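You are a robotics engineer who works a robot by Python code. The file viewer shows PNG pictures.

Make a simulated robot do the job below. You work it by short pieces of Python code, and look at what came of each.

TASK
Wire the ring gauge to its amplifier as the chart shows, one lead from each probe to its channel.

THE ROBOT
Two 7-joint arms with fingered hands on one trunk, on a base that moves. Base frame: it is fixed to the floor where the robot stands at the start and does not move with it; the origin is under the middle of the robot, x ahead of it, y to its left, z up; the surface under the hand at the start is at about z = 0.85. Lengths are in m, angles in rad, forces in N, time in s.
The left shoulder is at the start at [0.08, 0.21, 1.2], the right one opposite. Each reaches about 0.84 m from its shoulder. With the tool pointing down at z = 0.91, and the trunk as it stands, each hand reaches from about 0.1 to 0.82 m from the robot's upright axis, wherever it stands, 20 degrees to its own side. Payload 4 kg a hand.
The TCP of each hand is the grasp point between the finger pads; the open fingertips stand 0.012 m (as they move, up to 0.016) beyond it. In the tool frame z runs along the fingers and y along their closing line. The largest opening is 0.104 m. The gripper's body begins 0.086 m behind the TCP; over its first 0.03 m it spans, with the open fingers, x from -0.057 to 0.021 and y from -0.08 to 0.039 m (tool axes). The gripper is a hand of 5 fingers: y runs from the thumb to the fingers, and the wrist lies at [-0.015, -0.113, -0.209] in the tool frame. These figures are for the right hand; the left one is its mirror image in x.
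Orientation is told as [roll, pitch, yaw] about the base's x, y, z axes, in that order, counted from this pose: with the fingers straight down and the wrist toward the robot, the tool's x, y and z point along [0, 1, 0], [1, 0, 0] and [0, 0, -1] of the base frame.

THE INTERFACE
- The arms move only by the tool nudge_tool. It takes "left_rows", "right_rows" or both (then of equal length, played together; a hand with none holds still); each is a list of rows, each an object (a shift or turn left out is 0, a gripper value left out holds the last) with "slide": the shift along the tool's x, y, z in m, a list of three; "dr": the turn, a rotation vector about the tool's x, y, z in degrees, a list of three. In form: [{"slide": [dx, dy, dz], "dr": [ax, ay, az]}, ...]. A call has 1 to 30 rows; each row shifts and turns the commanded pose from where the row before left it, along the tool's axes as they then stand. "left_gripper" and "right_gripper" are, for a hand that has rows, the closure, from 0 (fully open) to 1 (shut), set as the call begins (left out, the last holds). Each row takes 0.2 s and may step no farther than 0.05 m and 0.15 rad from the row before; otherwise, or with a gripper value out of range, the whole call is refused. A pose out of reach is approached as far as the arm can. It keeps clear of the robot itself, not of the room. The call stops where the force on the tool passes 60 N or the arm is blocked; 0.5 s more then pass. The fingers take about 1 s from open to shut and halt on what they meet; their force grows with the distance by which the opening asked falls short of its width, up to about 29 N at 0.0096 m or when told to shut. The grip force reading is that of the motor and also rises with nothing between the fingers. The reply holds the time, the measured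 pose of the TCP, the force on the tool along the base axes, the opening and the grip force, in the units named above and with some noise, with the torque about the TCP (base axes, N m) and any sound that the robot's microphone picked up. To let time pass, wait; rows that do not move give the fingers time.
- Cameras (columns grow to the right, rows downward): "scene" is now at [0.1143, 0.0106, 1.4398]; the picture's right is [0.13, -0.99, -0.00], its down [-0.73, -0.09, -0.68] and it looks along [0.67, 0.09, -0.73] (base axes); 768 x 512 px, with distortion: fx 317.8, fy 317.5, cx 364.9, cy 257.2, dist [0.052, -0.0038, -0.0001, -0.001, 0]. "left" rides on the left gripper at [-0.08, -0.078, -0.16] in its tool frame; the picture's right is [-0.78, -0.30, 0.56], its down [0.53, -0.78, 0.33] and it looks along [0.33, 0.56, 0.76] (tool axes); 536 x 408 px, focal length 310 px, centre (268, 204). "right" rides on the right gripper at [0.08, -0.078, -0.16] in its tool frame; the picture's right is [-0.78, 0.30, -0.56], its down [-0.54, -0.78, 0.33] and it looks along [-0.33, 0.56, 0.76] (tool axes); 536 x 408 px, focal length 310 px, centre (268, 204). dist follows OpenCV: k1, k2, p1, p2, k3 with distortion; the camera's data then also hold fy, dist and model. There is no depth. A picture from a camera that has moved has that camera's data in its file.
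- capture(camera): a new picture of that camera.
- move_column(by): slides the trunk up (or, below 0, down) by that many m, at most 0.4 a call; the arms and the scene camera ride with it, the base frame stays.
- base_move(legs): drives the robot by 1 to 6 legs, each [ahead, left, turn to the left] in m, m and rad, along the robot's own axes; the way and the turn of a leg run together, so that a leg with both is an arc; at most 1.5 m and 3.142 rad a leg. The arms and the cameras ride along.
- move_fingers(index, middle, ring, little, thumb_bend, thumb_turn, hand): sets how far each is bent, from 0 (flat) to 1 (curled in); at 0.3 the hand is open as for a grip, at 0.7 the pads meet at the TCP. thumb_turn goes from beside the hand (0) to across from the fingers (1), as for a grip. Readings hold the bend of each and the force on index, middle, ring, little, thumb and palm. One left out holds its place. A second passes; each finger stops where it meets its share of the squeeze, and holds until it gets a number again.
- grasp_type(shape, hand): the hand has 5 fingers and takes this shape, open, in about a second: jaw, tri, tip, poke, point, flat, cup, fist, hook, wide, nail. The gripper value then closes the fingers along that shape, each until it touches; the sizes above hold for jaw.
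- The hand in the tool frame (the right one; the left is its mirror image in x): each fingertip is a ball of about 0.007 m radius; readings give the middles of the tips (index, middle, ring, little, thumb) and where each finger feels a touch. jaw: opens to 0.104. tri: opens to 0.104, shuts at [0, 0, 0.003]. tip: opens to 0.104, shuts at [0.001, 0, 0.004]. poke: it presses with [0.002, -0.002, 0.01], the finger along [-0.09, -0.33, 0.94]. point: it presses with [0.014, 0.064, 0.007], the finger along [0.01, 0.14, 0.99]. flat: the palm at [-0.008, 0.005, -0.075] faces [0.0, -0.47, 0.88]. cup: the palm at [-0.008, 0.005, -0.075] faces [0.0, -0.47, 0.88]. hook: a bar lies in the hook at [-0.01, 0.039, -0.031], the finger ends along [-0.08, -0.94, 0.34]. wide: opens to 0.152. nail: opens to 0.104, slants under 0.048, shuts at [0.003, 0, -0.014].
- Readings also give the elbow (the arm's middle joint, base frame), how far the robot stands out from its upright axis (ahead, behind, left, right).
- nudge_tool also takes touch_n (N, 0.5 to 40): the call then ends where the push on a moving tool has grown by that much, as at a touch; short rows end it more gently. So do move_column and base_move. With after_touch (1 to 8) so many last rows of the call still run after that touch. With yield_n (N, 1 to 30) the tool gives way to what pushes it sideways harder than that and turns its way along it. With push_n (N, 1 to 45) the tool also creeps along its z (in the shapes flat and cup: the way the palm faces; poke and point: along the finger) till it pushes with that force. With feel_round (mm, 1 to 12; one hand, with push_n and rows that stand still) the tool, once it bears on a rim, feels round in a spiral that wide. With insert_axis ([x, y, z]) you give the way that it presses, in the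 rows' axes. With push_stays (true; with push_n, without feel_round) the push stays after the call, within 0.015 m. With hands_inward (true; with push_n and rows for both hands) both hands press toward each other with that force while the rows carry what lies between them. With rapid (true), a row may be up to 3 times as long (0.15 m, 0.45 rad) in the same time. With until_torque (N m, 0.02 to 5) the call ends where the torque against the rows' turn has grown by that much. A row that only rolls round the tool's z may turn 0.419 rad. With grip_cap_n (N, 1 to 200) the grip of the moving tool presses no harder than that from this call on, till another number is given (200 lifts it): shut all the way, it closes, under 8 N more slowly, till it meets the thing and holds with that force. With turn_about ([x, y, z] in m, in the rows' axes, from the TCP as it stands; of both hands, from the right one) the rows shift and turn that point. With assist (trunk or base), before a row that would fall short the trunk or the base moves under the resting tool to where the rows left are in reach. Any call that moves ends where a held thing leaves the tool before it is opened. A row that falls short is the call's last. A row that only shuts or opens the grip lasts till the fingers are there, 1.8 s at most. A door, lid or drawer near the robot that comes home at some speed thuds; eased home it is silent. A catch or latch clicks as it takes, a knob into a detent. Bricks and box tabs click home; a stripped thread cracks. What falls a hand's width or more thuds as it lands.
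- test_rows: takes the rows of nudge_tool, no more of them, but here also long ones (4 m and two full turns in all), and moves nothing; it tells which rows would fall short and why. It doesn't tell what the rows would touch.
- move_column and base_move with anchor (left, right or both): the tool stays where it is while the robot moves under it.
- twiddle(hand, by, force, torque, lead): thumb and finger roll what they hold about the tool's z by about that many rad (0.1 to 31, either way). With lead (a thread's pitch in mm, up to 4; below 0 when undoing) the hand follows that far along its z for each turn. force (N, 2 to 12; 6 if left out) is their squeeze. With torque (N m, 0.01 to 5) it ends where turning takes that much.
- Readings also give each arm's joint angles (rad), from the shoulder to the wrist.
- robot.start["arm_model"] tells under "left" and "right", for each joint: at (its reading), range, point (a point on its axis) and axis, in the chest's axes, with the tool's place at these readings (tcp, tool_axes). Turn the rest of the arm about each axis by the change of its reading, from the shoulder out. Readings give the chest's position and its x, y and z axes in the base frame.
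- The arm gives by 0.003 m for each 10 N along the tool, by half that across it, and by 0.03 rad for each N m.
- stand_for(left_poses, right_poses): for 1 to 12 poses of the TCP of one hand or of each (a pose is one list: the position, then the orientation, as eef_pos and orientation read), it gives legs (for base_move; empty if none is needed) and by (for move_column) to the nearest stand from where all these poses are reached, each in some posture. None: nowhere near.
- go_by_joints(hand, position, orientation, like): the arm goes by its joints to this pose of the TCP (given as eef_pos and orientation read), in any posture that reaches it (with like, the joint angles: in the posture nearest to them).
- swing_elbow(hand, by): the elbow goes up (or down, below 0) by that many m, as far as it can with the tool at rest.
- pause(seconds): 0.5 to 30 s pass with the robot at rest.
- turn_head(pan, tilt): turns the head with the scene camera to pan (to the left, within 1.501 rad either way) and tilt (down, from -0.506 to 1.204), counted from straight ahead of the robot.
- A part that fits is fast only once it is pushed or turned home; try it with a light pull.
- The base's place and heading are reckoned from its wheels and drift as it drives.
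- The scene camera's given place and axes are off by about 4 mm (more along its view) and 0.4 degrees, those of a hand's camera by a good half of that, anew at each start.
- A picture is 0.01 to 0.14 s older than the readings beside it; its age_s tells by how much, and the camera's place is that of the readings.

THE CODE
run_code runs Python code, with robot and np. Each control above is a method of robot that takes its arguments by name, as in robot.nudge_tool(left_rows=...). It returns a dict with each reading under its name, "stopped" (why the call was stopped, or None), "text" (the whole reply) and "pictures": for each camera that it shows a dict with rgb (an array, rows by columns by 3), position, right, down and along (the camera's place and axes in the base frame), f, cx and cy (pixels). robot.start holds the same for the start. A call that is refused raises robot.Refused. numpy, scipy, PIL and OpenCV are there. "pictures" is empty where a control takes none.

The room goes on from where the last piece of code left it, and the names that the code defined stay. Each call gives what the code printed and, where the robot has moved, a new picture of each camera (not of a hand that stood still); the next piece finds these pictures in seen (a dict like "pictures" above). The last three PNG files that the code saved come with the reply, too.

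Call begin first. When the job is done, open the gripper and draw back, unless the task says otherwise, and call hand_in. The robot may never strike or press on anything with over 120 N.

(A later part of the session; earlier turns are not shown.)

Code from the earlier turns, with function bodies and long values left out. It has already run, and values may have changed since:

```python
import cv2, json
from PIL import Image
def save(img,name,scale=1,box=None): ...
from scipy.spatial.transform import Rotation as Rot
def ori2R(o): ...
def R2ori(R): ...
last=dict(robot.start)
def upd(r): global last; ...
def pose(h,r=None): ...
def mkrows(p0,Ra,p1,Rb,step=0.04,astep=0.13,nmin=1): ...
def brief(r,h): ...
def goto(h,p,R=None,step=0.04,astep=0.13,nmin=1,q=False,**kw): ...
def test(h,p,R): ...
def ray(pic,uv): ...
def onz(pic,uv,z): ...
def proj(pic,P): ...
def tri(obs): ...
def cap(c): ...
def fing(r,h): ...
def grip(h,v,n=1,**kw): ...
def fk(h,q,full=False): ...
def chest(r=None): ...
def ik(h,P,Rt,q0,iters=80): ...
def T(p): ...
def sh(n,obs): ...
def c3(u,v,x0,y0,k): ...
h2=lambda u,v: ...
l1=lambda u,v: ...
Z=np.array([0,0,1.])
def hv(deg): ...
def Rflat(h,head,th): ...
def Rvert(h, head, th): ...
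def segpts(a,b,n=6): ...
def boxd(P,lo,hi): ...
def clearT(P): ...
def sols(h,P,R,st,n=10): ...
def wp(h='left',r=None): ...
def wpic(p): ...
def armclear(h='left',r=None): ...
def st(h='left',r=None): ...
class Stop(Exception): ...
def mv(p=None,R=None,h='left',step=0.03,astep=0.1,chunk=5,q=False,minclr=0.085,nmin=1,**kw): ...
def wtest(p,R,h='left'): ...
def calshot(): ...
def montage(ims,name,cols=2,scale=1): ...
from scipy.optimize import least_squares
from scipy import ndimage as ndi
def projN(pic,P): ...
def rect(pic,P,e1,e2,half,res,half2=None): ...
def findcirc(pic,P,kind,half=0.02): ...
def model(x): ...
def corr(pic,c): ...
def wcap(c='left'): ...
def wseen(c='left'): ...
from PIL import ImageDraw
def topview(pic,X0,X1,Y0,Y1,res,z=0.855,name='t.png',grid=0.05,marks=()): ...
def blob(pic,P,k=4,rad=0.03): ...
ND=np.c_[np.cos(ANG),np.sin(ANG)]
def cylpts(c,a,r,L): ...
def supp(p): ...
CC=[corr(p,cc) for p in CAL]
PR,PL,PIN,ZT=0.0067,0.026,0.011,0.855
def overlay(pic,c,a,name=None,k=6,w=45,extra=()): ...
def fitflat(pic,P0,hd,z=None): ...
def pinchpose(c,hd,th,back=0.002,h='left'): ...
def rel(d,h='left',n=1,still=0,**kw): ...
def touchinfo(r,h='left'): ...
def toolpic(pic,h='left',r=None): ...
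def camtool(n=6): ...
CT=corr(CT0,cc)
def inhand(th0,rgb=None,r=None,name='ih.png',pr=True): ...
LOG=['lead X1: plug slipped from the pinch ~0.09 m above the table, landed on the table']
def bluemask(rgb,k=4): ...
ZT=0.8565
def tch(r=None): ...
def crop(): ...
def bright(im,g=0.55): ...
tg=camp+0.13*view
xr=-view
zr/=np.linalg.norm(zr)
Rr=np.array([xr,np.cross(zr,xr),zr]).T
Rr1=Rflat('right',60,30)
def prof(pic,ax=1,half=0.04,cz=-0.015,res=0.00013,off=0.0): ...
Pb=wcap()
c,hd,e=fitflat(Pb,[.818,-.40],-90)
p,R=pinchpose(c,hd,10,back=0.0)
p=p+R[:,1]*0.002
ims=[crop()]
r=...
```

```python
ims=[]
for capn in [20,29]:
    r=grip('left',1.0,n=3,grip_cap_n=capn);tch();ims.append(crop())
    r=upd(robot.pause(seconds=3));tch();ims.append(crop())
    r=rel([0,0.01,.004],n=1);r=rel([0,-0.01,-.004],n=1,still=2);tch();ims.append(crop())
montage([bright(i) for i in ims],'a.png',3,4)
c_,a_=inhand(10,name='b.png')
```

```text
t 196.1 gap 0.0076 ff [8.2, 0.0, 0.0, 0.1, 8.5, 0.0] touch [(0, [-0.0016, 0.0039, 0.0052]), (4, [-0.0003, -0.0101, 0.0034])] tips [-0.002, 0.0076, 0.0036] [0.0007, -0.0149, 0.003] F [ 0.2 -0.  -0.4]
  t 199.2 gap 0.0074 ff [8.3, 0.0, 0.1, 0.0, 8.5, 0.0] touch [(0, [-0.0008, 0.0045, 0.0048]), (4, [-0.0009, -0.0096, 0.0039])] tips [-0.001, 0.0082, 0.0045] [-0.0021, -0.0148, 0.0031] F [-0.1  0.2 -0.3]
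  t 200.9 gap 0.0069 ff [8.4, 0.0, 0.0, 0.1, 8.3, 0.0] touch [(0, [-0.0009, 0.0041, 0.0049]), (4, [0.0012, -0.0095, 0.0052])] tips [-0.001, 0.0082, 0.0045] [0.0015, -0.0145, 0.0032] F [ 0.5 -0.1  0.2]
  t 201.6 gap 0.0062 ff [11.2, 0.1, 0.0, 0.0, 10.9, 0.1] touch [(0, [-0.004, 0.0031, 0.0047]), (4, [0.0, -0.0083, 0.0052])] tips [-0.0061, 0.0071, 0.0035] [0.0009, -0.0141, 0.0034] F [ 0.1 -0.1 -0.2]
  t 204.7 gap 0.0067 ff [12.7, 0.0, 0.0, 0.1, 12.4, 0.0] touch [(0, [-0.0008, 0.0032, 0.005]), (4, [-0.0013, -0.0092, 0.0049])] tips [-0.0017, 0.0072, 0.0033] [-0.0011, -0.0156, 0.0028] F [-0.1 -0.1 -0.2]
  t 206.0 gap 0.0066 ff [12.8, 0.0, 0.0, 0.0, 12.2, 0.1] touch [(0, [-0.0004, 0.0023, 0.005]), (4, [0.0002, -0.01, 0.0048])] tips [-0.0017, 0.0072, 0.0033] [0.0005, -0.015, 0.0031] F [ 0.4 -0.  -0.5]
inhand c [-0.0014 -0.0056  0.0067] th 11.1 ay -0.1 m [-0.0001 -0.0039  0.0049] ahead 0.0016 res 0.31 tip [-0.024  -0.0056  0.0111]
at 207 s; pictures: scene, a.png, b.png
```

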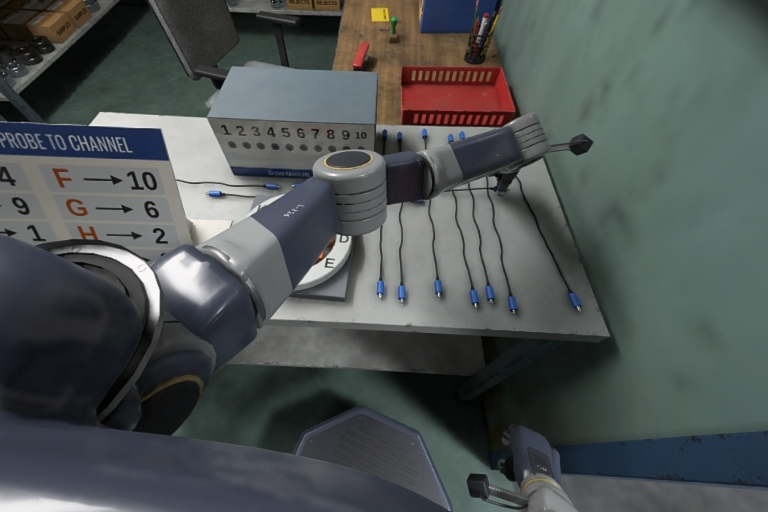

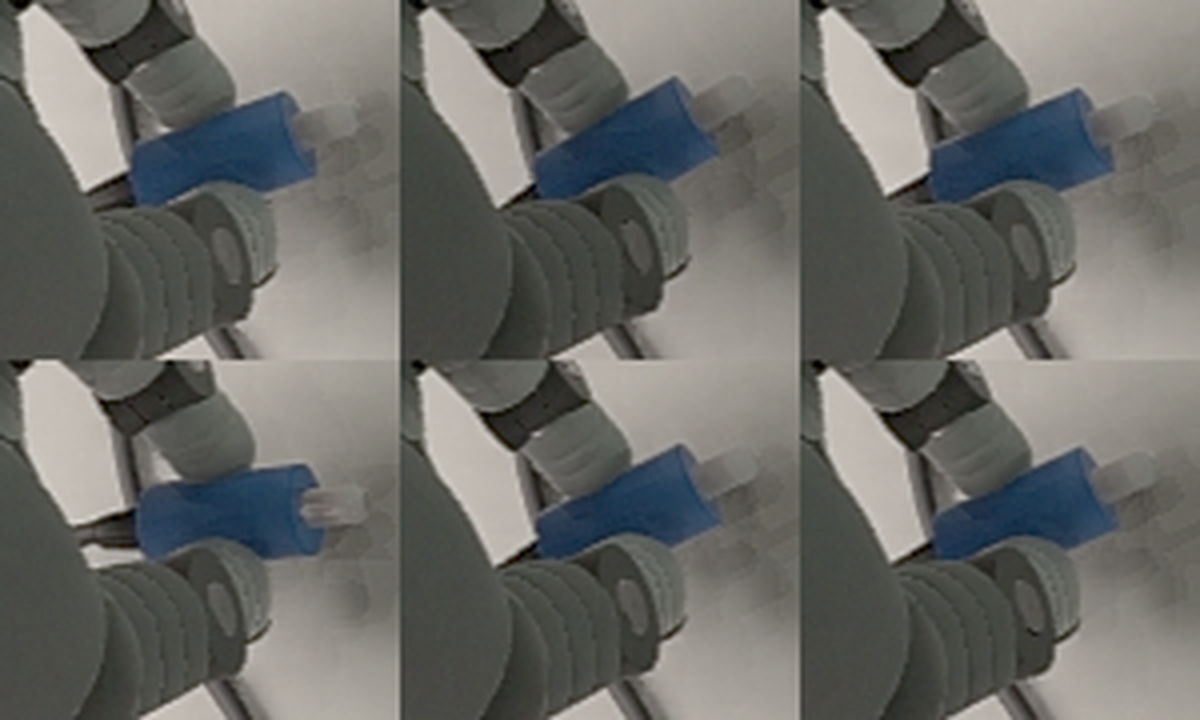

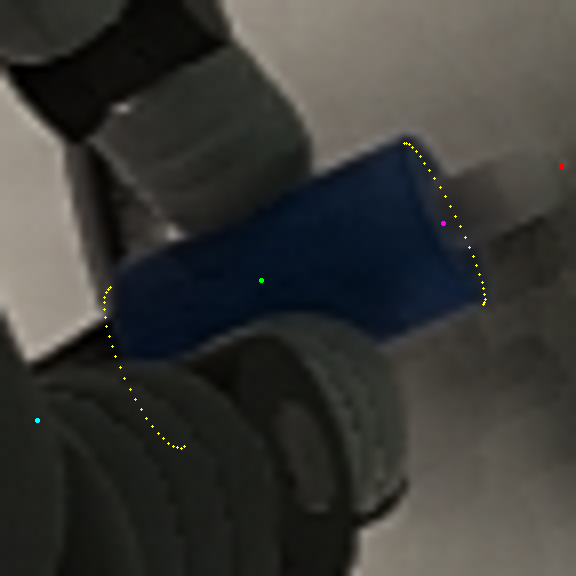

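```python
r=grip('left',1.0,n=5,grip_cap_n=11);tch();ims=[crop()]
r=rel([0,0,-.03],n=10,touch_n=1.5);touchinfo(r);ims.append(crop())
def roll(deg,n=8,up=0.0,h='left',piv=(0,0,0.0045),**kw):
    # lean the hand back (index side up) about the pinch line
    p,R=wp(h);P=p+R@np.array(piv);rows=[];pc,Rc=p,R
    sg=1 if h=='left' else -1
    for i in range(1,n+1):
        Rn=R@Rot.from_rotvec([0,sg*np.radians(deg)*i/n,0]).as_matrix();pn=P+Z*up*i/n-Rn@np.array(piv)
        rows+=mkrows(pc,Rc,pn,Rn,0.05,0.15);pc,Rc=pn,Rn
    return rows
rows=roll(35);
Rt=wp()[1]@Rot.from_rotvec([0,np.radians(35),0]).as_matrix();print(Rt[:,2],Rflat('left',hd,45)[:,2])
```

```text
t 208.1 gap 0.0056 ff [5.3, 0.0, 0.0, 0.0, 5.2, 0.1] touch [(0, [-0.0013, 0.0042, 0.0046]), (4, [0.0004, -0.0096, 0.0067])] tips [-0.0012, 0.0082, 0.0037] [0.0, -0.0155, 0.0047] F [ 0.1 -0.1 -0.1]
  pp [ 0.8191 -0.3969  0.8606] F [-0.  -0.1  0.1] M [-0.02 -0.01  0.  ] ff [6.1, 0.0, 0.0, 0.0, 5.7, 0.0] gap 0.0066 {'left_touch': [[-0.0017, 0.0042, 0.0046], None, None, None, [0.0, -0.0092, 0.0056]], "left joints allow a turn about the tool's z of": [1.047, -0.175], 'stopped in row 7 (left hand)': "the force on the tool changed by as much as was asked; the commanded pose now lies on the row's line, as far along as the tool got"}
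[ 0.0247  0.4188 -0.9078] [-0.0348 -0.7062 -0.7071]
at 210 s; pictures: scene, left
```

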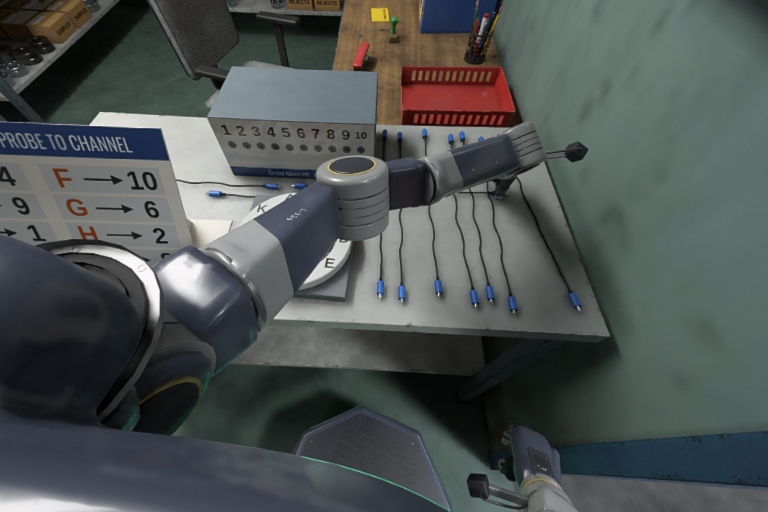

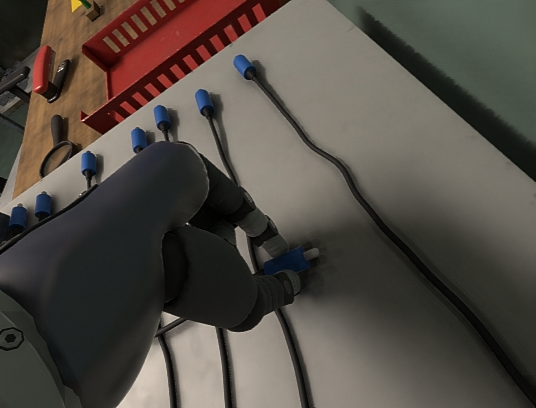

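```python
def roll(deg,n=8,up=0.0,h='left',piv=(0,0,0.0045),**kw):
    p,R=wp(h);P=p+R@np.array(piv);rows=[];pc,Rc=p,R
    sg=-1 if h=='left' else 1
    for i in range(1,n+1):
        Rn=R@Rot.from_rotvec([0,sg*np.radians(deg)*i/n,0]).as_matrix();pn=P+Z*up*i/n-Rn@np.array(piv)
        rows+=mkrows(pc,Rc,pn,Rn,0.05,0.15);pc,Rc=pn,Rn
    return rows
r=upd(robot.nudge_tool(left_rows=roll(17,5,up=0.0)+[{}]*2));touchinfo(r);ims.append(crop())
r=upd(robot.nudge_tool(left_rows=roll(17,5,up=0.0)+[{}]*2));touchinfo(r);ims.append(crop());st()
r=rel([0,0,.018],n=3,still=2);tch();ims.append(crop())
r=upd(robot.pause(seconds=3));tch();ims.append(crop())
montage([bright(i) for i in ims],'a.png',3,4)
c_,a_=inhand(35,name='b.png')
```

```text
pp [ 0.8192 -0.3956  0.861 ] F [-0.1 -0.6  1.3] M [ 0.07  0.01 -0.02] ff [8.1, 0.0, 0.1, 0.0, 8.6, 0.0] gap 0.0073 {'left_mean force': [-0.32, -0.09, 1.17], 'left_touch': [[-0.0014, 0.0041, 0.0043], None, None, None, [0.001, -0.0108, 0.0052]], 'right_mean force': [-0.25, -0.26, 0.07], "left joints allow a turn about the tool's z of": [0.524, -0.698]}
  pp [ 0.8171 -0.395   0.8619] F [0.1 0.2 3.3] M [ 0.03 -0.01  0.  ] ff [11.1, 0.1, 0.0, 0.0, 10.5, 0.0] gap 0.0043 {'left_mean force': [0.55, 0.14, 3.07], 'left_touch': [[0.0004, 0.0042, 0.0054], None, None, None, [0.0011, -0.0088, 0.0048]], 'right_mean force': [-0.29, 0.08, 0.36], "left joints allow a turn about the tool's z of": [0.349, -1.047]}
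l t 213.4 stop None p [ 0.8172 -0.3927  0.8643] z [-0.03 -0.7  -0.72] F [0.1 0.2 3.3] gap 0.0043 gf 10.3 clr (np.float64(0.153), 'table') el [0.56 0.03 1.03] q [ 0.12  1.04 -1.23  0.83  0.6  -0.52  1.45]
  t 214.5 gap 0.0042 ff [9.9, 0.1, 0.0, 0.1, 9.7, 0.0] touch [(0, [-0.0001, 0.0038, 0.0059]), (4, [0.0007, -0.0085, 0.0061])] tips [-0.0012, 0.0082, 0.0037] [-0.0001, -0.014, 0.0026] F [-0.2  0.3  0. ]
  t 217.5 gap 0.0042 ff [9.9, 0.0, 0.0, 0.1, 9.7, 0.1] touch [(0, [-0.0001, 0.004, 0.0054]), (4, [0.0009, -0.009, 0.0046])] tips [-0.0012, 0.0082, 0.0037] [-0.0001, -0.014, 0.0026] F [-0.1 -0.  -0. ]
inhand c [-0.0007 -0.0054  0.0075] th 29.6 ay -0.5 m [ 0.0004 -0.0025  0.005 ] ahead 0.0022 res 0.41 tip [-0.0207 -0.0056  0.0188]
at 218 s; pictures: scene, left, a.png, b.png
```

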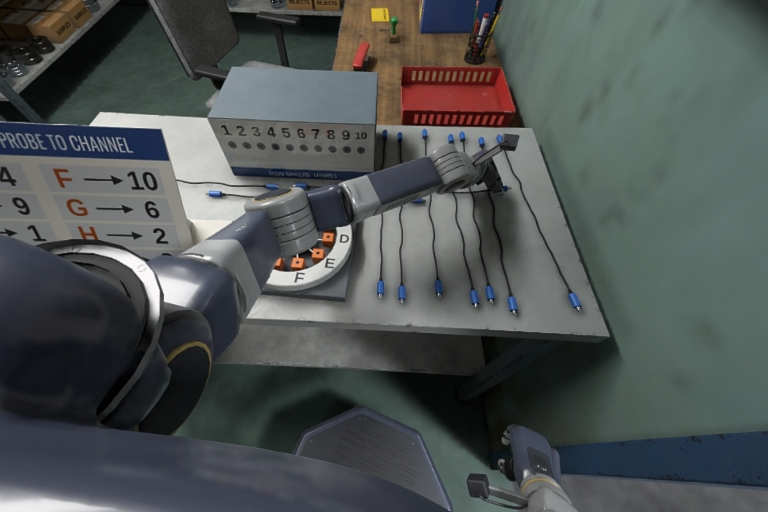

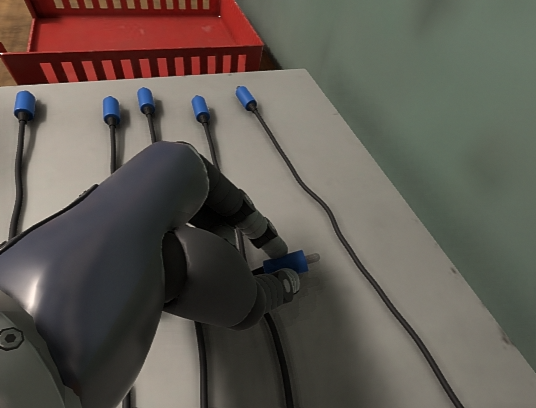

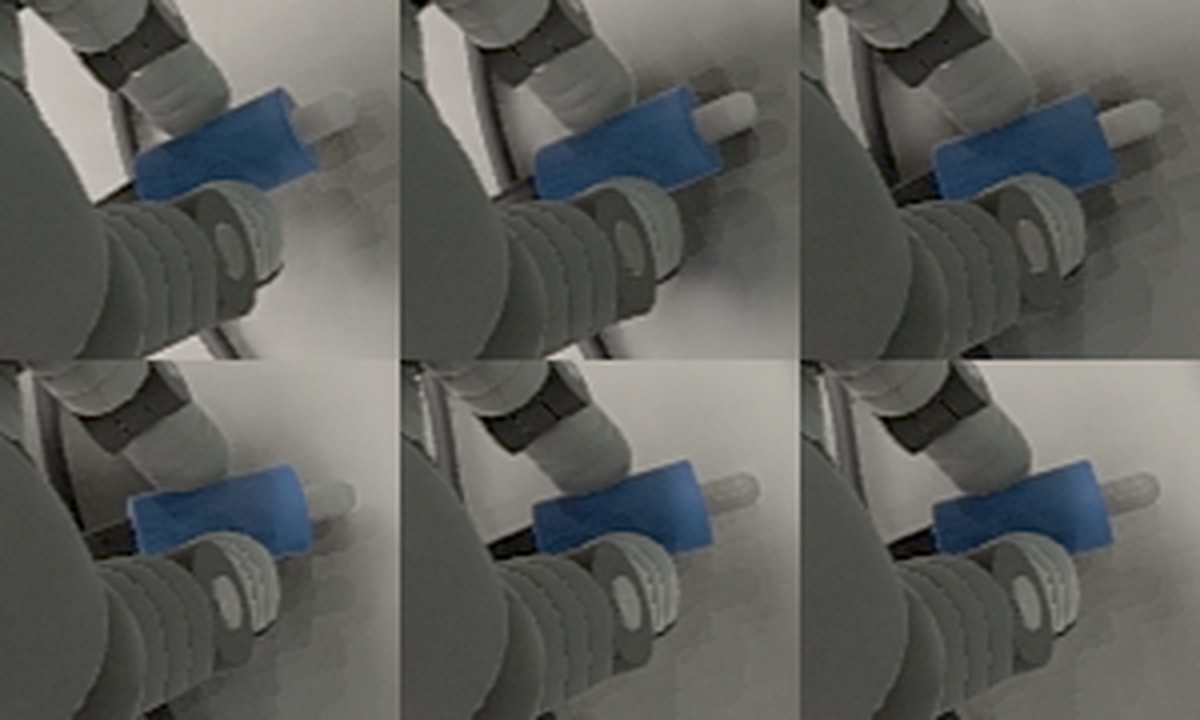

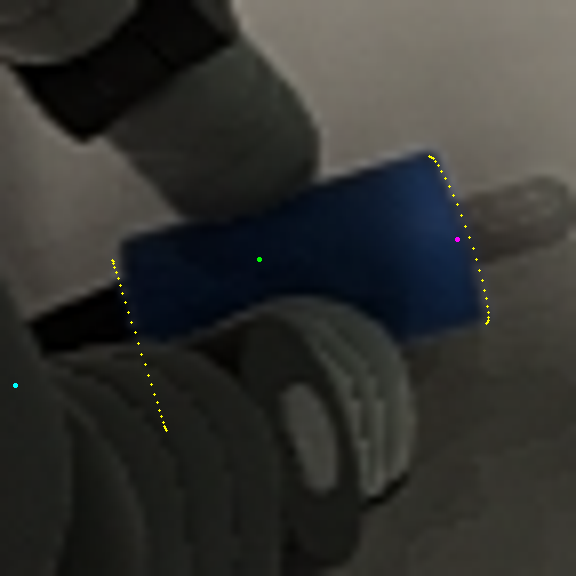

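```python
PR=0.0069;PIN=0.011
def inhand(th0,rgb=None,r=None,name='ih.png',pr=True):
    r=r or last
    pic=dict(CT);pic['rgb']=rgb if rgb is not None else cap('left')['rgb']
    tips=np.array(r['left_fingertips'])
    m=(tips[0]+tips[4])/2+[0,0.0003,.002]
    vw=m-CT['position'];vw/=np.linalg.norm(vw)
    b=blob(pic,m);sp=supp(b);use=ND[:,1]<0.15
    use|=(ND[:,0]>0.6)
    def un(v):
        th,ay=np.radians(v[3]),np.radians(v[4])
        return v[:3],np.array([-np.cos(th)*np.cos(ay),np.sin(ay),np.sin(th)*np.cos(ay)])
    def f(v):
        c,a=un(v);d=m-c;d=d-a*(d@a);dv=d@vw
        return np.r_[(supp(projN(pic,cylpts(c,a,PR,PL)))-sp)[use]*0.7,dv/0.0005,(d-dv*vw)/0.004,(v[3]-th0)/15,v[4]/5]
    so=least_squares(f,np.r_[m,th0,0],loss='soft_l1',x_scale=[.001]*3+[2,2]);c,a=un(so.x)
    if pr: print('inhand c',c,'th %.1f ay %.1f'%tuple(so.x[3:]),'m',m,'ahead %.4f'%((c-m)@a),'res %.2f'%np.abs(so.fun[:use.sum()]).mean(),'tip',c+a*(PL/2+PIN))
    global IH
    IH=overlay(pic,c+a*0.004,a,None,k=6,w=40) if False else overlay(pic,c,a,name,k=5,w=46,extra=[m])
    return c,a
ims=[]
def chk(th=30):
    global c_,a_
    tch();c_,a_=inhand(th,name=None);ims.append(bright(IH,0.7))
chk()
mv([.81,-.38,.92],step=0.015);chk()
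mv([.79,-.34,.99],step=0.02);chk()
mv([.77,-.25,1.10],step=0.02);chk()
montage(ims,'a.png',2)
```

```text
t 217.5 gap 0.0042 ff [9.9, 0.0, 0.0, 0.1, 9.7, 0.1] touch [(0, [-0.0001, 0.004, 0.0054]), (4, [0.0009, -0.009, 0.0046])] tips [-0.0012, 0.0082, 0.0037] [-0.0001, -0.014, 0.0026] F [-0.1 -0.  -0. ]
inhand c [-0.0005 -0.0055  0.0069] th 34.4 ay 3.3 m [-0.0006 -0.0026  0.0052] ahead 0.0007 res 0.55 tip [-0.0203 -0.0042  0.0205]
l t 218.6 stop None p [ 0.8118 -0.3787  0.9208] z [-0.03 -0.7  -0.72] F [-0.4 -0.6 -0.2] gap 0.0042 gf 11.3 clr (np.float64(0.167), 'chart') el [0.57 0.05 1.04] q [ 0.22  1.09 -1.22  1.03  0.61 -0.68  1.46]
  t 218.6 gap 0.0042 ff [9.9, 0.0, 0.0, 0.0, 9.7, 0.1] touch [(0, [0.0001, 0.0042, 0.0055]), (4, [0.0015, -0.0085, 0.0051])] tips [-0.0012, 0.0082, 0.0037] [-0.0001, -0.014, 0.0026] F [-0.4 -0.6 -0.2]
inhand c [-0.001  -0.0047  0.0083] th 63.9 ay 13.0 m [-0.0006 -0.0026  0.0052] ahead 0.0024 res 0.36 tip [-0.0113  0.0007  0.0293]
l t 220.3 stop None p [ 0.7899 -0.3416  0.9901] z [-0.03 -0.7  -0.72] F [ 0.3 -0.4 -0.3] gap 0.0042 gf 11.2 clr (np.float64(0.13), 'chart') el [0.58 0.09 1.06] q [ 0.37  1.14 -1.19  1.31  0.66 -0.89  1.47]
  t 220.3 gap 0.0042 ff [9.8, 0.0, 0.0, 0.1, 9.7, 0.0] touch [(0, [0.0005, 0.0038, 0.0043]), (4, [0.0018, -0.0084, 0.0043])] tips [-0.0012, 0.0082, 0.0037] [-0.0001, -0.014, 0.0026] F [ 0.3 -0.4 -0.3]
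inhand c [-0.001  -0.0047  0.0083] th 65.6 ay 14.5 m [-0.0006 -0.0026  0.0052] ahead 0.0024 res 0.36 tip [-0.0106  0.0012  0.0295]
l t 223.4 stop None p [ 0.7713 -0.2498  1.0992] z [-0.03 -0.7  -0.72] F [ 0.3  0.5 -0.5] gap 0.0042 gf 11.1 clr (np.float64(0.082), 'chart') el [0.58 0.16 1.1 ] q [ 0.62  1.29 -1.08  1.6   0.92 -1.14  1.4 ]
Traceback (most recent call last):
  File "code36", line 29, in <module>
    mv([.77,-.25,1.10],step=0.02);chk()
    ~~^^^^^^^^^^^^^^^^^^^^^^^^^^^
  File "code13", line 39, in mv
    if c<minclr and c<c0-0.002: st(h);raise Stop('clearance')
                                      ^^^^^^^^^^^^^^^^^^^^^^^
Stop: clearance
at 223 s; pictures: scene, left
```

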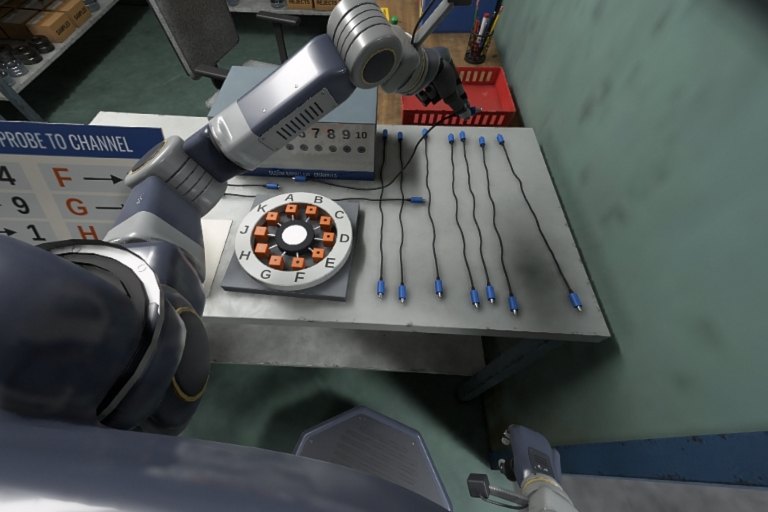

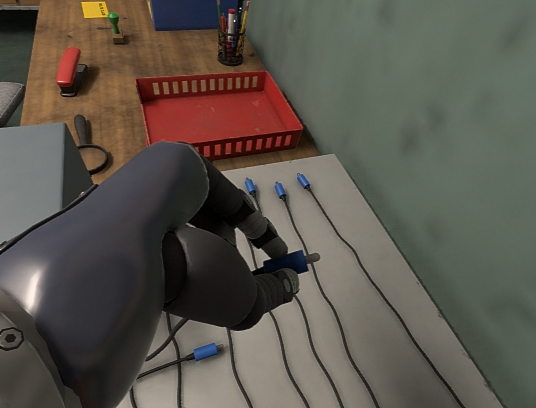

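```python
chk()
rgb=cap('left')['rgb'];sub=rgb[225:315,230:330]
big=cv2.resize(sub,None,fx=5,fy=5,interpolation=cv2.INTER_CUBIC)
mk=bluemask(sub,5)
montage([bright(big),np.dstack([mk*255]*3).astype(np.uint8)],'b.png')
print(sub[41,34:80:3])
montage(ims,'a.png',2)
r=upd(robot.move_column(by=0.2));st();tch()
```

```text
t 223.4 gap 0.0042 ff [9.7, 0.0, 0.0, 0.0, 9.6, 0.0] touch [(0, [0.0, 0.0038, 0.0045]), (4, [0.0009, -0.0087, 0.0051])] tips [-0.0012, 0.0082, 0.0037] [-0.0001, -0.014, 0.0026] F [ 0.3  0.5 -0.5]
inhand c [-0.001  -0.0048  0.0084] th 65.3 ay 14.9 m [-0.0006 -0.0026  0.0052] ahead 0.0024 res 0.36 tip [-0.0107  0.0014  0.0295]
[[  6   9  15]
 [  7  13  24]
 [  5  11  23]
 [  6  12  24]
 [  5  12  23]
 [  3   9  20]
 [  4   8  19]
 [  3   7  17]
 [  3   9  19]
 [  4  11  24]
 [  4  12  25]
 [  6  14  28]
 [  9  21  37]
 [ 12  23  42]
 [ 17  21  32]
 [136 128 119]]
l t 226.6 stop None p [ 0.7711 -0.2493  1.2976] z [-0.03 -0.7  -0.72] F [ 0.2 -0.8 -0.6] gap 0.0043 gf 10.9 clr (np.float64(0.207), 'chart') el [0.58 0.16 1.29] q [ 0.62  1.3  -1.08  1.6   0.92 -1.14  1.4 ]
  t 226.6 gap 0.0043 ff [9.2, 0.0, 0.0, 0.1, 9.5, 0.0] touch [(0, [0.0006, 0.0048, 0.0062]), (4, [-0.0002, -0.0086, 0.0041])] tips [-0.0012, 0.0082, 0.0037] [-0.0001, -0.014, 0.0026] F [ 0.2 -0.8 -0.6]
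at 227 s; pictures: scene, right, left, b.png, a.png
```

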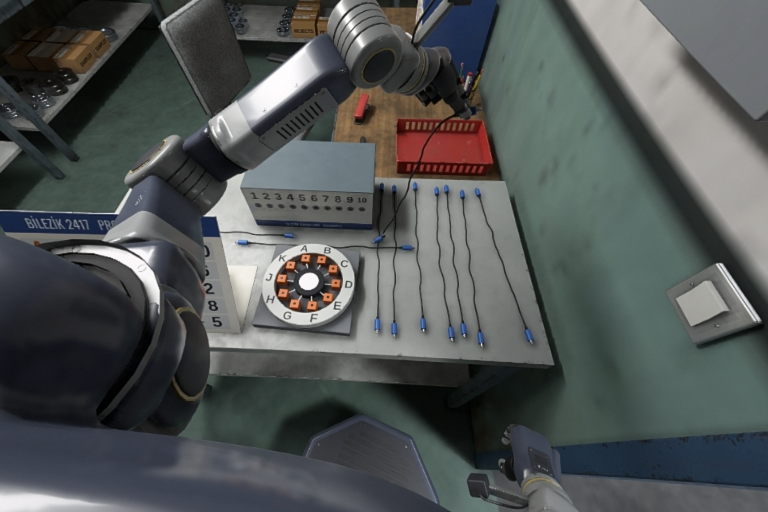

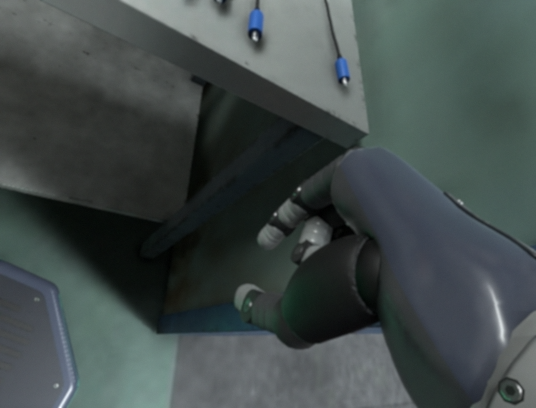

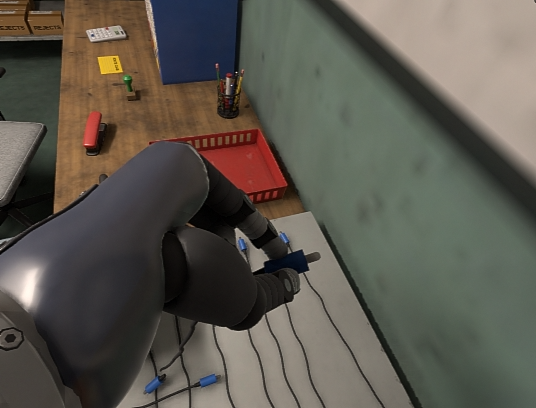

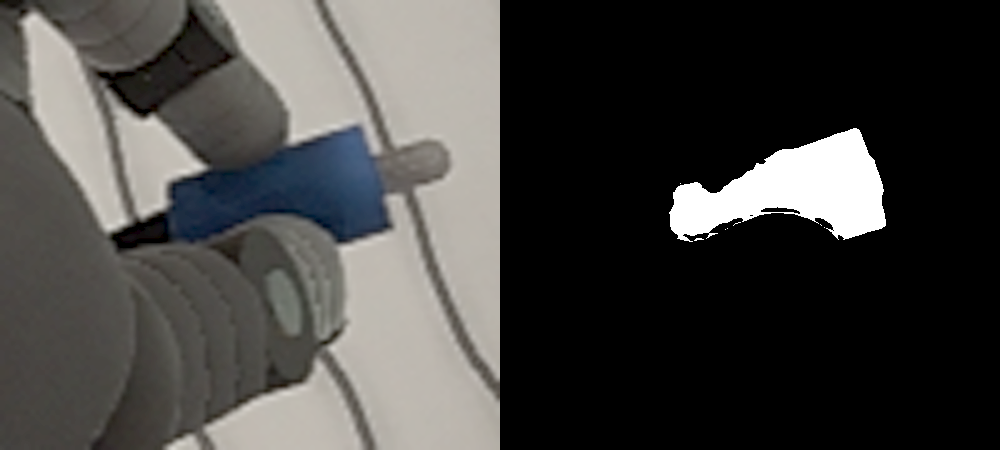

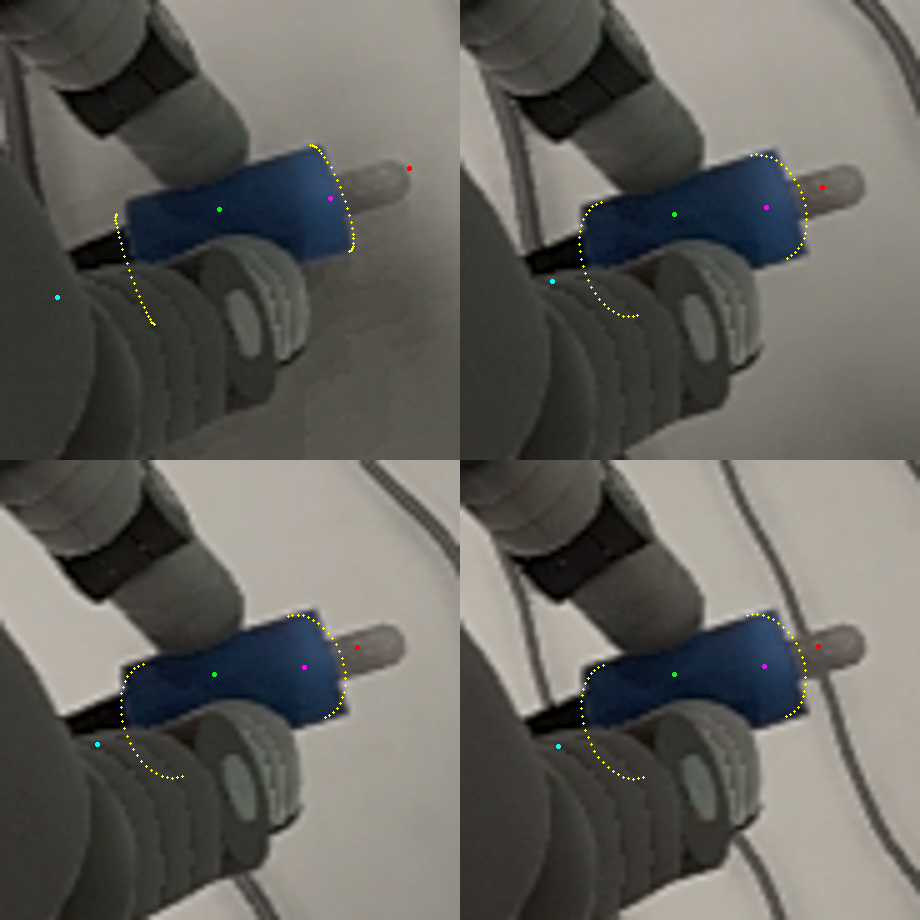

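```python
RP=0.0027
def samp(img,uv):
    return np.stack([ndi.map_coordinates(img[...,k],[uv[...,1],uv[...,0]],order=3,prefilter=False,mode='nearest') for k in range(3)],-1)
def edgemodel(pic,c,a,r=None,L=None,pin=None,rp=None):
    r=r or PR;L=L or PL;pin=pin or PIN;rp=rp or RP
    v=c-pic['position'];u=np.cross(a,v);u/=np.linalg.norm(u);w=np.cross(u,a) # w: away from the camera
    P=[];Q=[]
    for sg in (1,-1):
        for t in np.linspace(-.42,.42,12): P.append(c+a*L*t+sg*r*u);Q.append(sg*u)
    for e in (1,-1):
        ce=c+a*e*L/2;far=((ce-pic['position'])@a*e)<0
        for ph in np.radians([-72,-60,-48,-36,36,48,60,72]):
            P.append(ce+r*(np.sin(ph)*u+np.cos(ph)*w*(1 if far else -1)));Q.append(a*e)
    for sg in (1,-1):
        for t in np.linspace(.3,.7,4): P.append(c+a*(L/2+pin*t)+sg*rp*u);Q.append(sg*u)
    ct=c+a*(L/2+pin-rp);vv=v/np.linalg.norm(v);a2=a-vv*(a@vv);a2/=np.linalg.norm(a2)
    for ph in np.radians([-60,-30,-10,10,30,60]):
        d=np.cos(ph)*a2+np.sin(ph)*u;P.append(ct+rp*d);Q.append(d)
    P=np.array(P);Q=np.array(Q);uv=projN(pic,P);n=projN(pic,P+Q*1e-4)-uv
    return uv,n/np.linalg.norm(n,axis=1,keepdims=True)
ISB=np.arange(54)<40
def edgemeas(img,uv,n,rng_):
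    ts=np.arange(-rng_-2.5,rng_+2.51,0.25);pr=samp(img,uv[:,None]+ts[None,:,None]*n[:,None])
    g=np.linalg.norm(pr[:,4:]-pr[:,:-4],axis=2);tg=ts[2:-2];off=np.zeros(len(uv));wt=np.zeros(len(uv))
    bl=(pr[...,2]-pr[...,0])/(pr[...,2]+pr[...,0]+8)
    for i in range(len(uv)):
        sc=g[i]*(np.abs(tg)<=rng_)*np.exp(-tg**2/(2*(rng_*0.8)**2))
        idx=np.arange(len(tg))+2;bi=bl[i,np.clip(idx-7,0,len(ts)-1)];bo=bl[i,np.clip(idx+7,0,len(ts)-1)]
        sc=sc*(((bi>0.15)&(bo<0.12)) if ISB[i] else ((bi<0.12)&(bo<0.12)))
        j=sc.argmax()
        if sc[j]<(3 if ISB[i] else 7): continue
        k=slice(max(0,j-3),j+4);off[i]=(g[i,k]**3@tg[k])/np.sum(g[i,k]**3);wt[i]=1 if ISB[i] else 0.8
    return off,wt
def spl(rgb): return np.stack([ndi.spline_filter(rgb[...,k].astype(float),3) for k in range(3)],-1)
def efit(pic,un,v0,prior,xs,rngs=(4,2.5,1.5,1.2)):
    img=spl(pic['rgb']);v=np.array(v0,float)
    for rg in rngs:
        uv,n=edgemodel(pic,*un(v));off,wt=edgemeas(img,uv,n,rg);tgt=uv+off[:,None]*n
        f=lambda v:np.r_[((edgemodel(pic,*un(v))[0]-tgt)*n).sum(1)*wt/0.35,prior(v)]
        so=least_squares(f,v,loss='cauchy',f_scale=1.0*max(1,rg/1.5),x_scale=xs);v=so.x
    e=np.abs(so.fun[:54][wt>0])*0.35
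    return v,tgt[wt>0],(int((e<0.6).sum()),round(float(np.median(e)),2))
def ov2(pic,c,a,pts,k=5,w=46):
    uv=projN(pic,c+a*0.004);x0,y0=int(uv[0])-w,int(uv[1])-w
    im=Image.fromarray(bright(pic['rgb'],0.65)).crop((x0,y0,x0+2*w,y0+2*w)).resize((2*w*k,2*w*k),Image.BICUBIC);d=ImageDraw.Draw(im)
    for ps,col in [(edgemodel(pic,c,a)[0],(255,255,0)),(pts,(255,0,0))]:
        for u,v in (ps-[x0,y0]+.5)*k-.5: d.ellipse([u-1,v-1,u+1,v+1],fill=col)
    return np.array(im)
# size of the plug from pictures of it lying flat
for pic,P0,h0 in [(Pb,[.816,-.3972],-92.8),(CC[7],[.796,.063],90),(CC[8],[.816,.142],-93)]:
    c0,h0,_=fitflat(pic,P0,h0)
    un=lambda v:(np.array([v[0],v[1],ZT]),hv(v[2]),v[3],v[4],v[5],v[6])
    v,pts,q=efit(pic,un,[c0[0],c0[1],h0,PR,PL,PIN,RP],lambda v:(v[3:]-[PR,PL,PIN,RP])/0.003,[.001,.001,2]+[.001]*4);print(v,q)
mv([.74,-.30,1.37],step=0.02);mv([.72,-.35,1.37],step=0.01);upd(robot.pause(seconds=2));tch()
```

```text
[  0.816   -0.3978 -92.0243   0.0068   0.0259   0.0095   0.0026] (53, 0.08)
[ 0.7952  0.0623 88.7623  0.0069  0.0256  0.009   0.0008] (51, 0.1)
[  0.8166   0.1414 -94.0808   0.0069   0.0252   0.0088   0.0018] (52, 0.1)
l t 230.4 stop stopped in row 1 (left hand): the held thing left the tool; the commanded pose is now the measured one p [ 0.7718 -0.2502  1.2981] z [-0.03 -0.7  -0.72] F [-0.4  0.2 -0.2] gap 0.0 gf 11.1 clr (np.float64(0.208), 'chart') el [0.58 0.16 1.29] q [ 0.62  1.29 -1.08  1.6   0.92 -1.15  1.4 ]
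Traceback (most recent call last):
  File "code38", line 55, in <module>
    mv([.74,-.30,1.37],step=0.02);mv([.72,-.35,1.37],step=0.01);upd(robot.pause(seconds=2));tch()
    ~~^^^^^^^^^^^^^^^^^^^^^^^^^^^
  File "code13", line 36, in mv
    raise Stop(r['stopped'])
Stop: stopped in row 1 (left hand): the held thing left the tool; the commanded pose is now the measured one
at 230 s; pictures: scene, left
```

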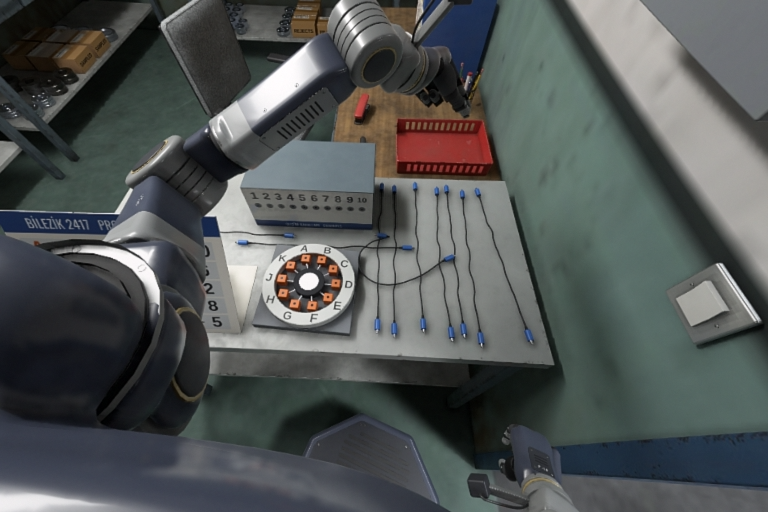

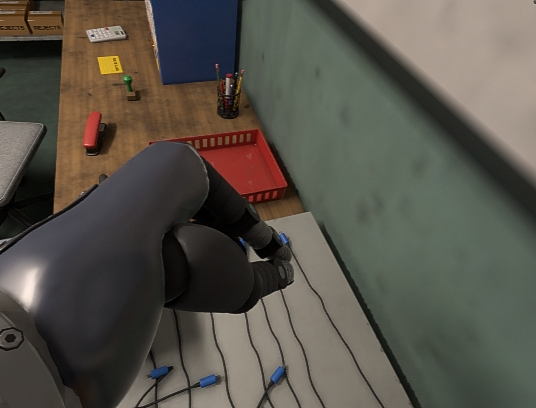

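```python
LOG.append('lead X1: slipped again, fell ~0.45 m onto the table')
PR,PL,PIN,RP=0.0069,0.0256,0.0094,0.0026
ZT=0.8568
grip('left',0.73,grip_cap_n=10)
mv([.74,-.22,1.15],Rflat('left',-75,25))
r=upd(robot.move_column(by=-0.10));st()
mv([.72,-.24,.98],Rflat('left',-75,25))
Pb=wcap();topview(Pb,.62,.92,-.45,-.05,0.0004,z=ZT,name='a.png');
```

```text
l t 234.1 stop None p [ 0.7419 -0.2186  1.1476] z [ 0.11 -0.41 -0.91] F [-0.1 -0.3  0.6] gap 0.0289 gf 0.2 clr (np.float64(0.193), 'chart') el [0.57 0.14 1.27] q [ 0.55  1.16 -1.4   1.68  0.48 -1.44  1.78]
l t 235.8 stop None p [ 0.7422 -0.218   1.0491] z [ 0.11 -0.41 -0.91] F [ 0.  -0.3 -0.2] gap 0.0289 gf 0.1 clr (np.float64(0.126), 'chart') el [0.57 0.14 1.16] q [ 0.55  1.17 -1.4   1.68  0.49 -1.44  1.79]
l t 236.8 stop None p [ 0.7219 -0.241   0.981 ] z [ 0.11 -0.4  -0.91] F [ 0.3  0.  -0.1] gap 0.0289 gf 0.1 clr (np.float64(0.132), 'chart') el [0.56 0.13 1.13] q [ 0.49  1.04 -1.52  1.62  0.32 -1.37  1.91]
at 237 s; pictures: scene, right, left, a.png
```

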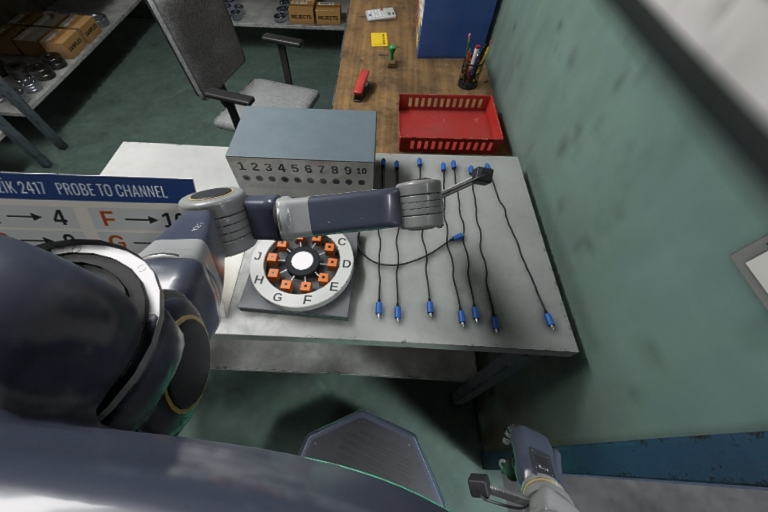

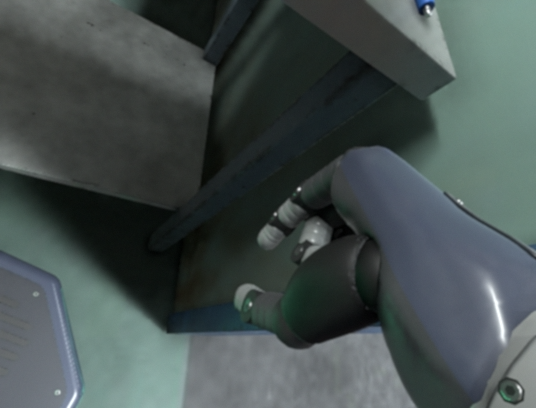

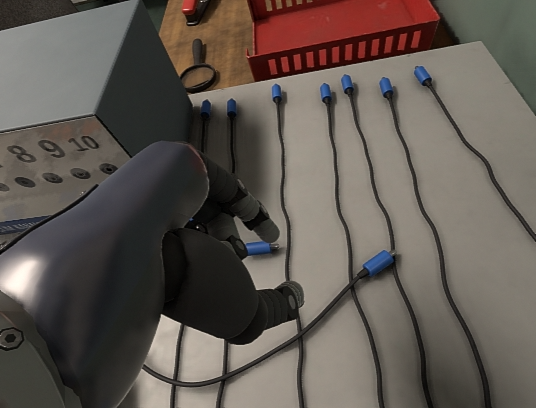

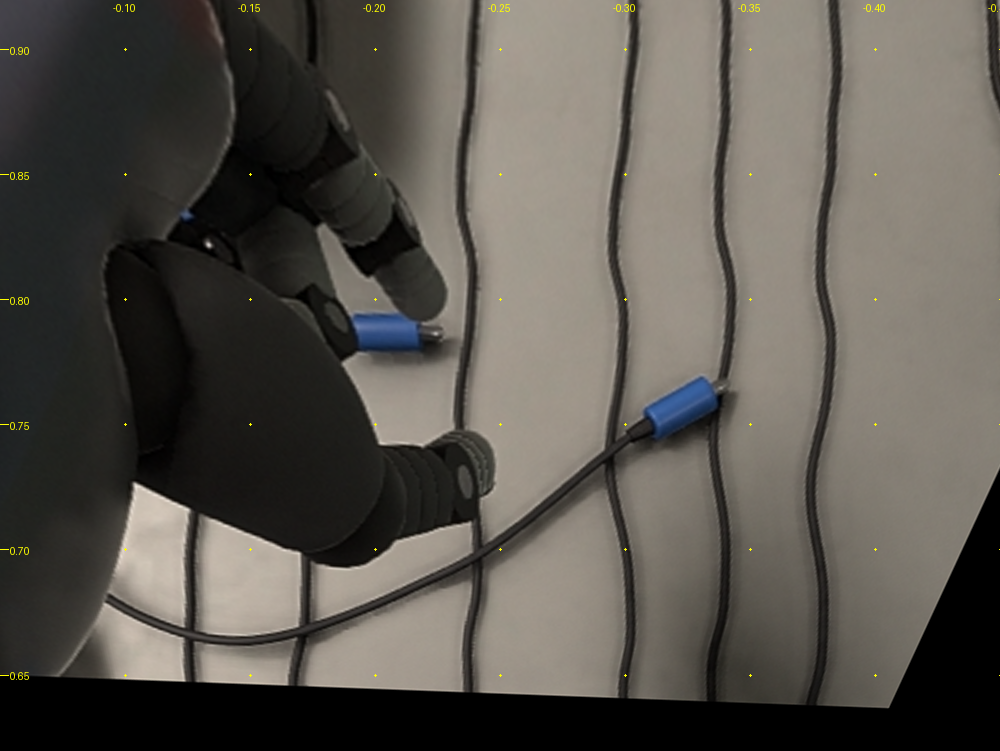

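```python
def fitflat2(pic,P0,hd,z=None):
    z=z or ZT
    c0,h0,e=fitflat(pic,P0,hd,z)
    un=lambda v:(np.array([v[0],v[1],z]),hv(v[2]))
    v,pts,q=efit(pic,un,[c0[0],c0[1],h0],lambda v:[],[.001,.001,2],rngs=(2.5,1.5,1.2))
    global IH;IH=ov2(pic,*un(v),pts)
    print('flat',un(v)[0],'hd %.1f'%v[2],q)
    return un(v)[0],v[2]
def unh(v):
    th,ay=np.radians(v[3]),np.radians(v[4])
    return np.array(v[:3]),np.array([-np.cos(th)*np.cos(ay),np.sin(ay),np.sin(th)*np.cos(ay)])
VH=None
def inhand(th0,v0=None,pr=True,m=None):
    global IH,VH
    pic=dict(CT);pic['rgb']=cap('left')['rgb'];tips=np.array(last['left_fingertips'])
    if m is None: m=(tips[0]+tips[4])/2+[0,0.0003,.003]
    vw=m-CT['position'];vw/=np.linalg.norm(vw)
    def prior(v):
        c,a=unh(v);d=m-c;d=d-a*(d@a);dv=d@vw
        return np.r_[dv/0.0015,(d-dv*vw)/0.005,(v[3]-th0)/20,v[4]/8]
    if v0 is None:
        b=blob(pic,m);sp=supp(b);use=(ND[:,1]<0.15)|(ND[:,0]>0.6)
        f=lambda v:np.r_[(supp(projN(pic,cylpts(*unh(v),PR-.0003,PL-.0006)))-sp)[use]*0.5,prior(v),(v[3]-th0)/3]
        v0=least_squares(f,np.r_[m,th0,0],loss='soft_l1',x_scale=[.001]*3+[2,2]).x
    v,pts,q=efit(pic,unh,v0,prior,[.001]*3+[2,2]);c,a=unh(v);VH=v
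    n=np.cross(a,[0,1,0]);n=-n/np.linalg.norm(n)
    if pr: print('inhand c',c,'th %.1f ay %.1f'%tuple(v[3:]),'ahead %.4f out %.4f'%((c-m)@a,(c-m)@n),q,'tip',c+a*(PL/2+PIN))
    IH=ov2(pic,c,a,pts)
    return c,a
def lookat(P,hd,th,back=0.045,up=0.055):
    R=Rflat('left',hd,th);mv(np.array([P[0],P[1],ZT])-hv(hd)*back+Z*up+R[:,1]*0.008,R,q=True)
    return fitflat2(wcap(),P,hd)
def pinch(c,hd,th,back=0.001,capn=10,push=4,dy=0.002):
    p,R=pinchpose(c,hd,th,back=back);p=p+R[:,1]*dy
    mv(p+[0,0,.025],R,q=True);mv(p+[0,0,.011],R,q=True)
    r=rel([0,0,-.018],n=6,touch_n=2.0);touchinfo(r)
    r=upd(robot.nudge_tool(left_rows=[{}]*3,push_n=push,insert_axis=(R.T@-Z).tolist()));touchinfo(r)
    r=grip('left',1.0,n=3,grip_cap_n=capn,push_n=push,insert_axis=(R.T@-Z).tolist());touchinfo(r)
    return r
mv([.77,-.17,.98],Rflat('left',-90,25))
c,hd=lookat([.787,-.206],-90,25);ims=[IH]
pinch(c,hd,25,capn=9);inhand(25);ims.append(IH)
p,R=wp();print('plug in tool by table fit',R.T@(c-p))
r=rel([0,0,.012],n=3,still=2);tch();inhand(25);ims.append(IH)
for i in range(3):
    r=upd(robot.pause(seconds=6));tch();inhand(25,VH);ims.append(IH)
montage(ims,'a.png',3)
```

```text
l t 237.9 stop None p [ 0.7701 -0.1676  0.9775] z [-0.01 -0.42 -0.91] F [-0.3 -0.2  0.2] gap 0.0289 gf 0.1 clr (np.float64(0.124), 'chart') el [0.54 0.21 1.15] q [ 0.83  1.12 -1.58  1.59  0.64 -0.96  1.41]
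flat [ 0.7862 -0.2067  0.8568] hd -89.2 (44, 0.19)
  pp [ 0.7872 -0.2064  0.8601] F [-0.  -0.2  0.4] M [-0.02  0.06  0.01] ff [0.0, 0.0, 0.0, 0.1, 0.1, 0.0] gap 0.0287 {"left joints allow a turn about the tool's z of": [1.745, -1.745], 'stopped in row 5 (left hand)': "the force on the tool changed by as much as was asked; the commanded pose now lies on the row's line, as far along as the tool got"}
  pp [ 0.7871 -0.2064  0.8598] F [-0.2  1.7  5. ] M [-0.02  0.06 -0.05] ff [1.4, 0.0, 0.1, 0.0, 3.4, 0.0] gap 0.0288 {'left_mean force': [-0.26, 0.6, 2.79], 'left_touch': [[0.0064, 0.0224, 0.0113], None, None, None, [0.0047, -0.0238, 0.0104]], 'right_mean force': [0.37, -0.07, 0.18], "left joints allow a turn about the tool's z of": [1.745, -1.745]}
  pp [ 0.7874 -0.2065  0.8603] F [0.2 0.9 4.6] M [-0.01  0.   -0.01] ff [3.5, 0.0, 0.1, 0.1, 4.3, 0.0] gap 0.004 {'left_mean force': [-0.11, 0.62, 3.94], 'left_touch': [[0.0013, 0.007, 0.0073], None, None, None, [0.0023, -0.0132, 0.009]], 'right_mean force': [-0.08, -0.14, 0.14], "left joints allow a turn about the tool's z of": [1.745, -1.745]}
inhand c [ 0.0023 -0.0026  0.0054] th 20.0 ay -3.7 ahead -0.0034 out -0.0008 (36, 0.13) tip [-0.0185 -0.0041  0.013 ]
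plug in tool by table fit [ 0.0013 -0.0012  0.0066]
  t 245.1 gap 0.0116 ff [3.6, 0.1, 0.1, 0.1, 3.6, 0.1] touch [(0, [-0.0009, 0.0052, 0.0048]), (4, [-0.0008, -0.0086, 0.0041])] tips [-0.0007, 0.0097, 0.0042] [-0.0002, -0.0148, 0.0021] F [-0.3  0.   0.2]
inhand c [ 0.0026 -0.0032  0.0051] th 23.3 ay -2.5 ahead -0.0031 out 0.0002 (38, 0.11) tip [-0.0178 -0.0042  0.0139]
  t 251.1 gap 0.0099 ff [3.3, 0.0, 0.1, 0.1, 3.4, 0.0] touch [(0, [-0.0013, 0.0052, 0.0052]), (4, [-0.0017, -0.0072, 0.0045])] tips [-0.0007, 0.0097, 0.0042] [-0.0008, -0.0137, 0.0022] F [ 0.1  0.2 -0.1]
inhand c [ 0.0021 -0.0026  0.0055] th 22.8 ay -1.9 ahead -0.0029 out 0.0005 (39, 0.12) tip [-0.0183 -0.0033  0.0141]
  t 257.1 gap 0.0091 ff [3.4, 0.1, 0.1, 0.1, 3.3, 0.0] touch [(0, [-0.0013, 0.0055, 0.0048]), (4, [-0.0008, -0.0095, 0.0038])] tips [-0.0007, 0.0097, 0.0042] [-0.0009, -0.0148, 0.0032] F [ 0.   0.2 -0.2]
inhand c [ 0.0022 -0.0033  0.0058] th 20.8 ay 0.0 ahead -0.0031 out 0.0002 (37, 0.12) tip [-0.0186 -0.0033  0.0136]
  t 263.1 gap 0.0105 ff [3.3, 0.1, 0.1, 0.0, 3.3, 0.0] touch [(0, [-0.0013, 0.0046, 0.0052]), (4, [-0.0008, -0.0092, 0.004])] tips [-0.0007, 0.0097, 0.0042] [-0.0009, -0.0149, 0.0018] F [ 0.   0.1 -0.2]
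inhand c [ 0.0025 -0.0031  0.0057] th 22.6 ay -1.2 ahead -0.0031 out 0.0010 (38, 0.16) tip [-0.018  -0.0036  0.0142]
at 263 s; pictures: scene, left, a.png
```

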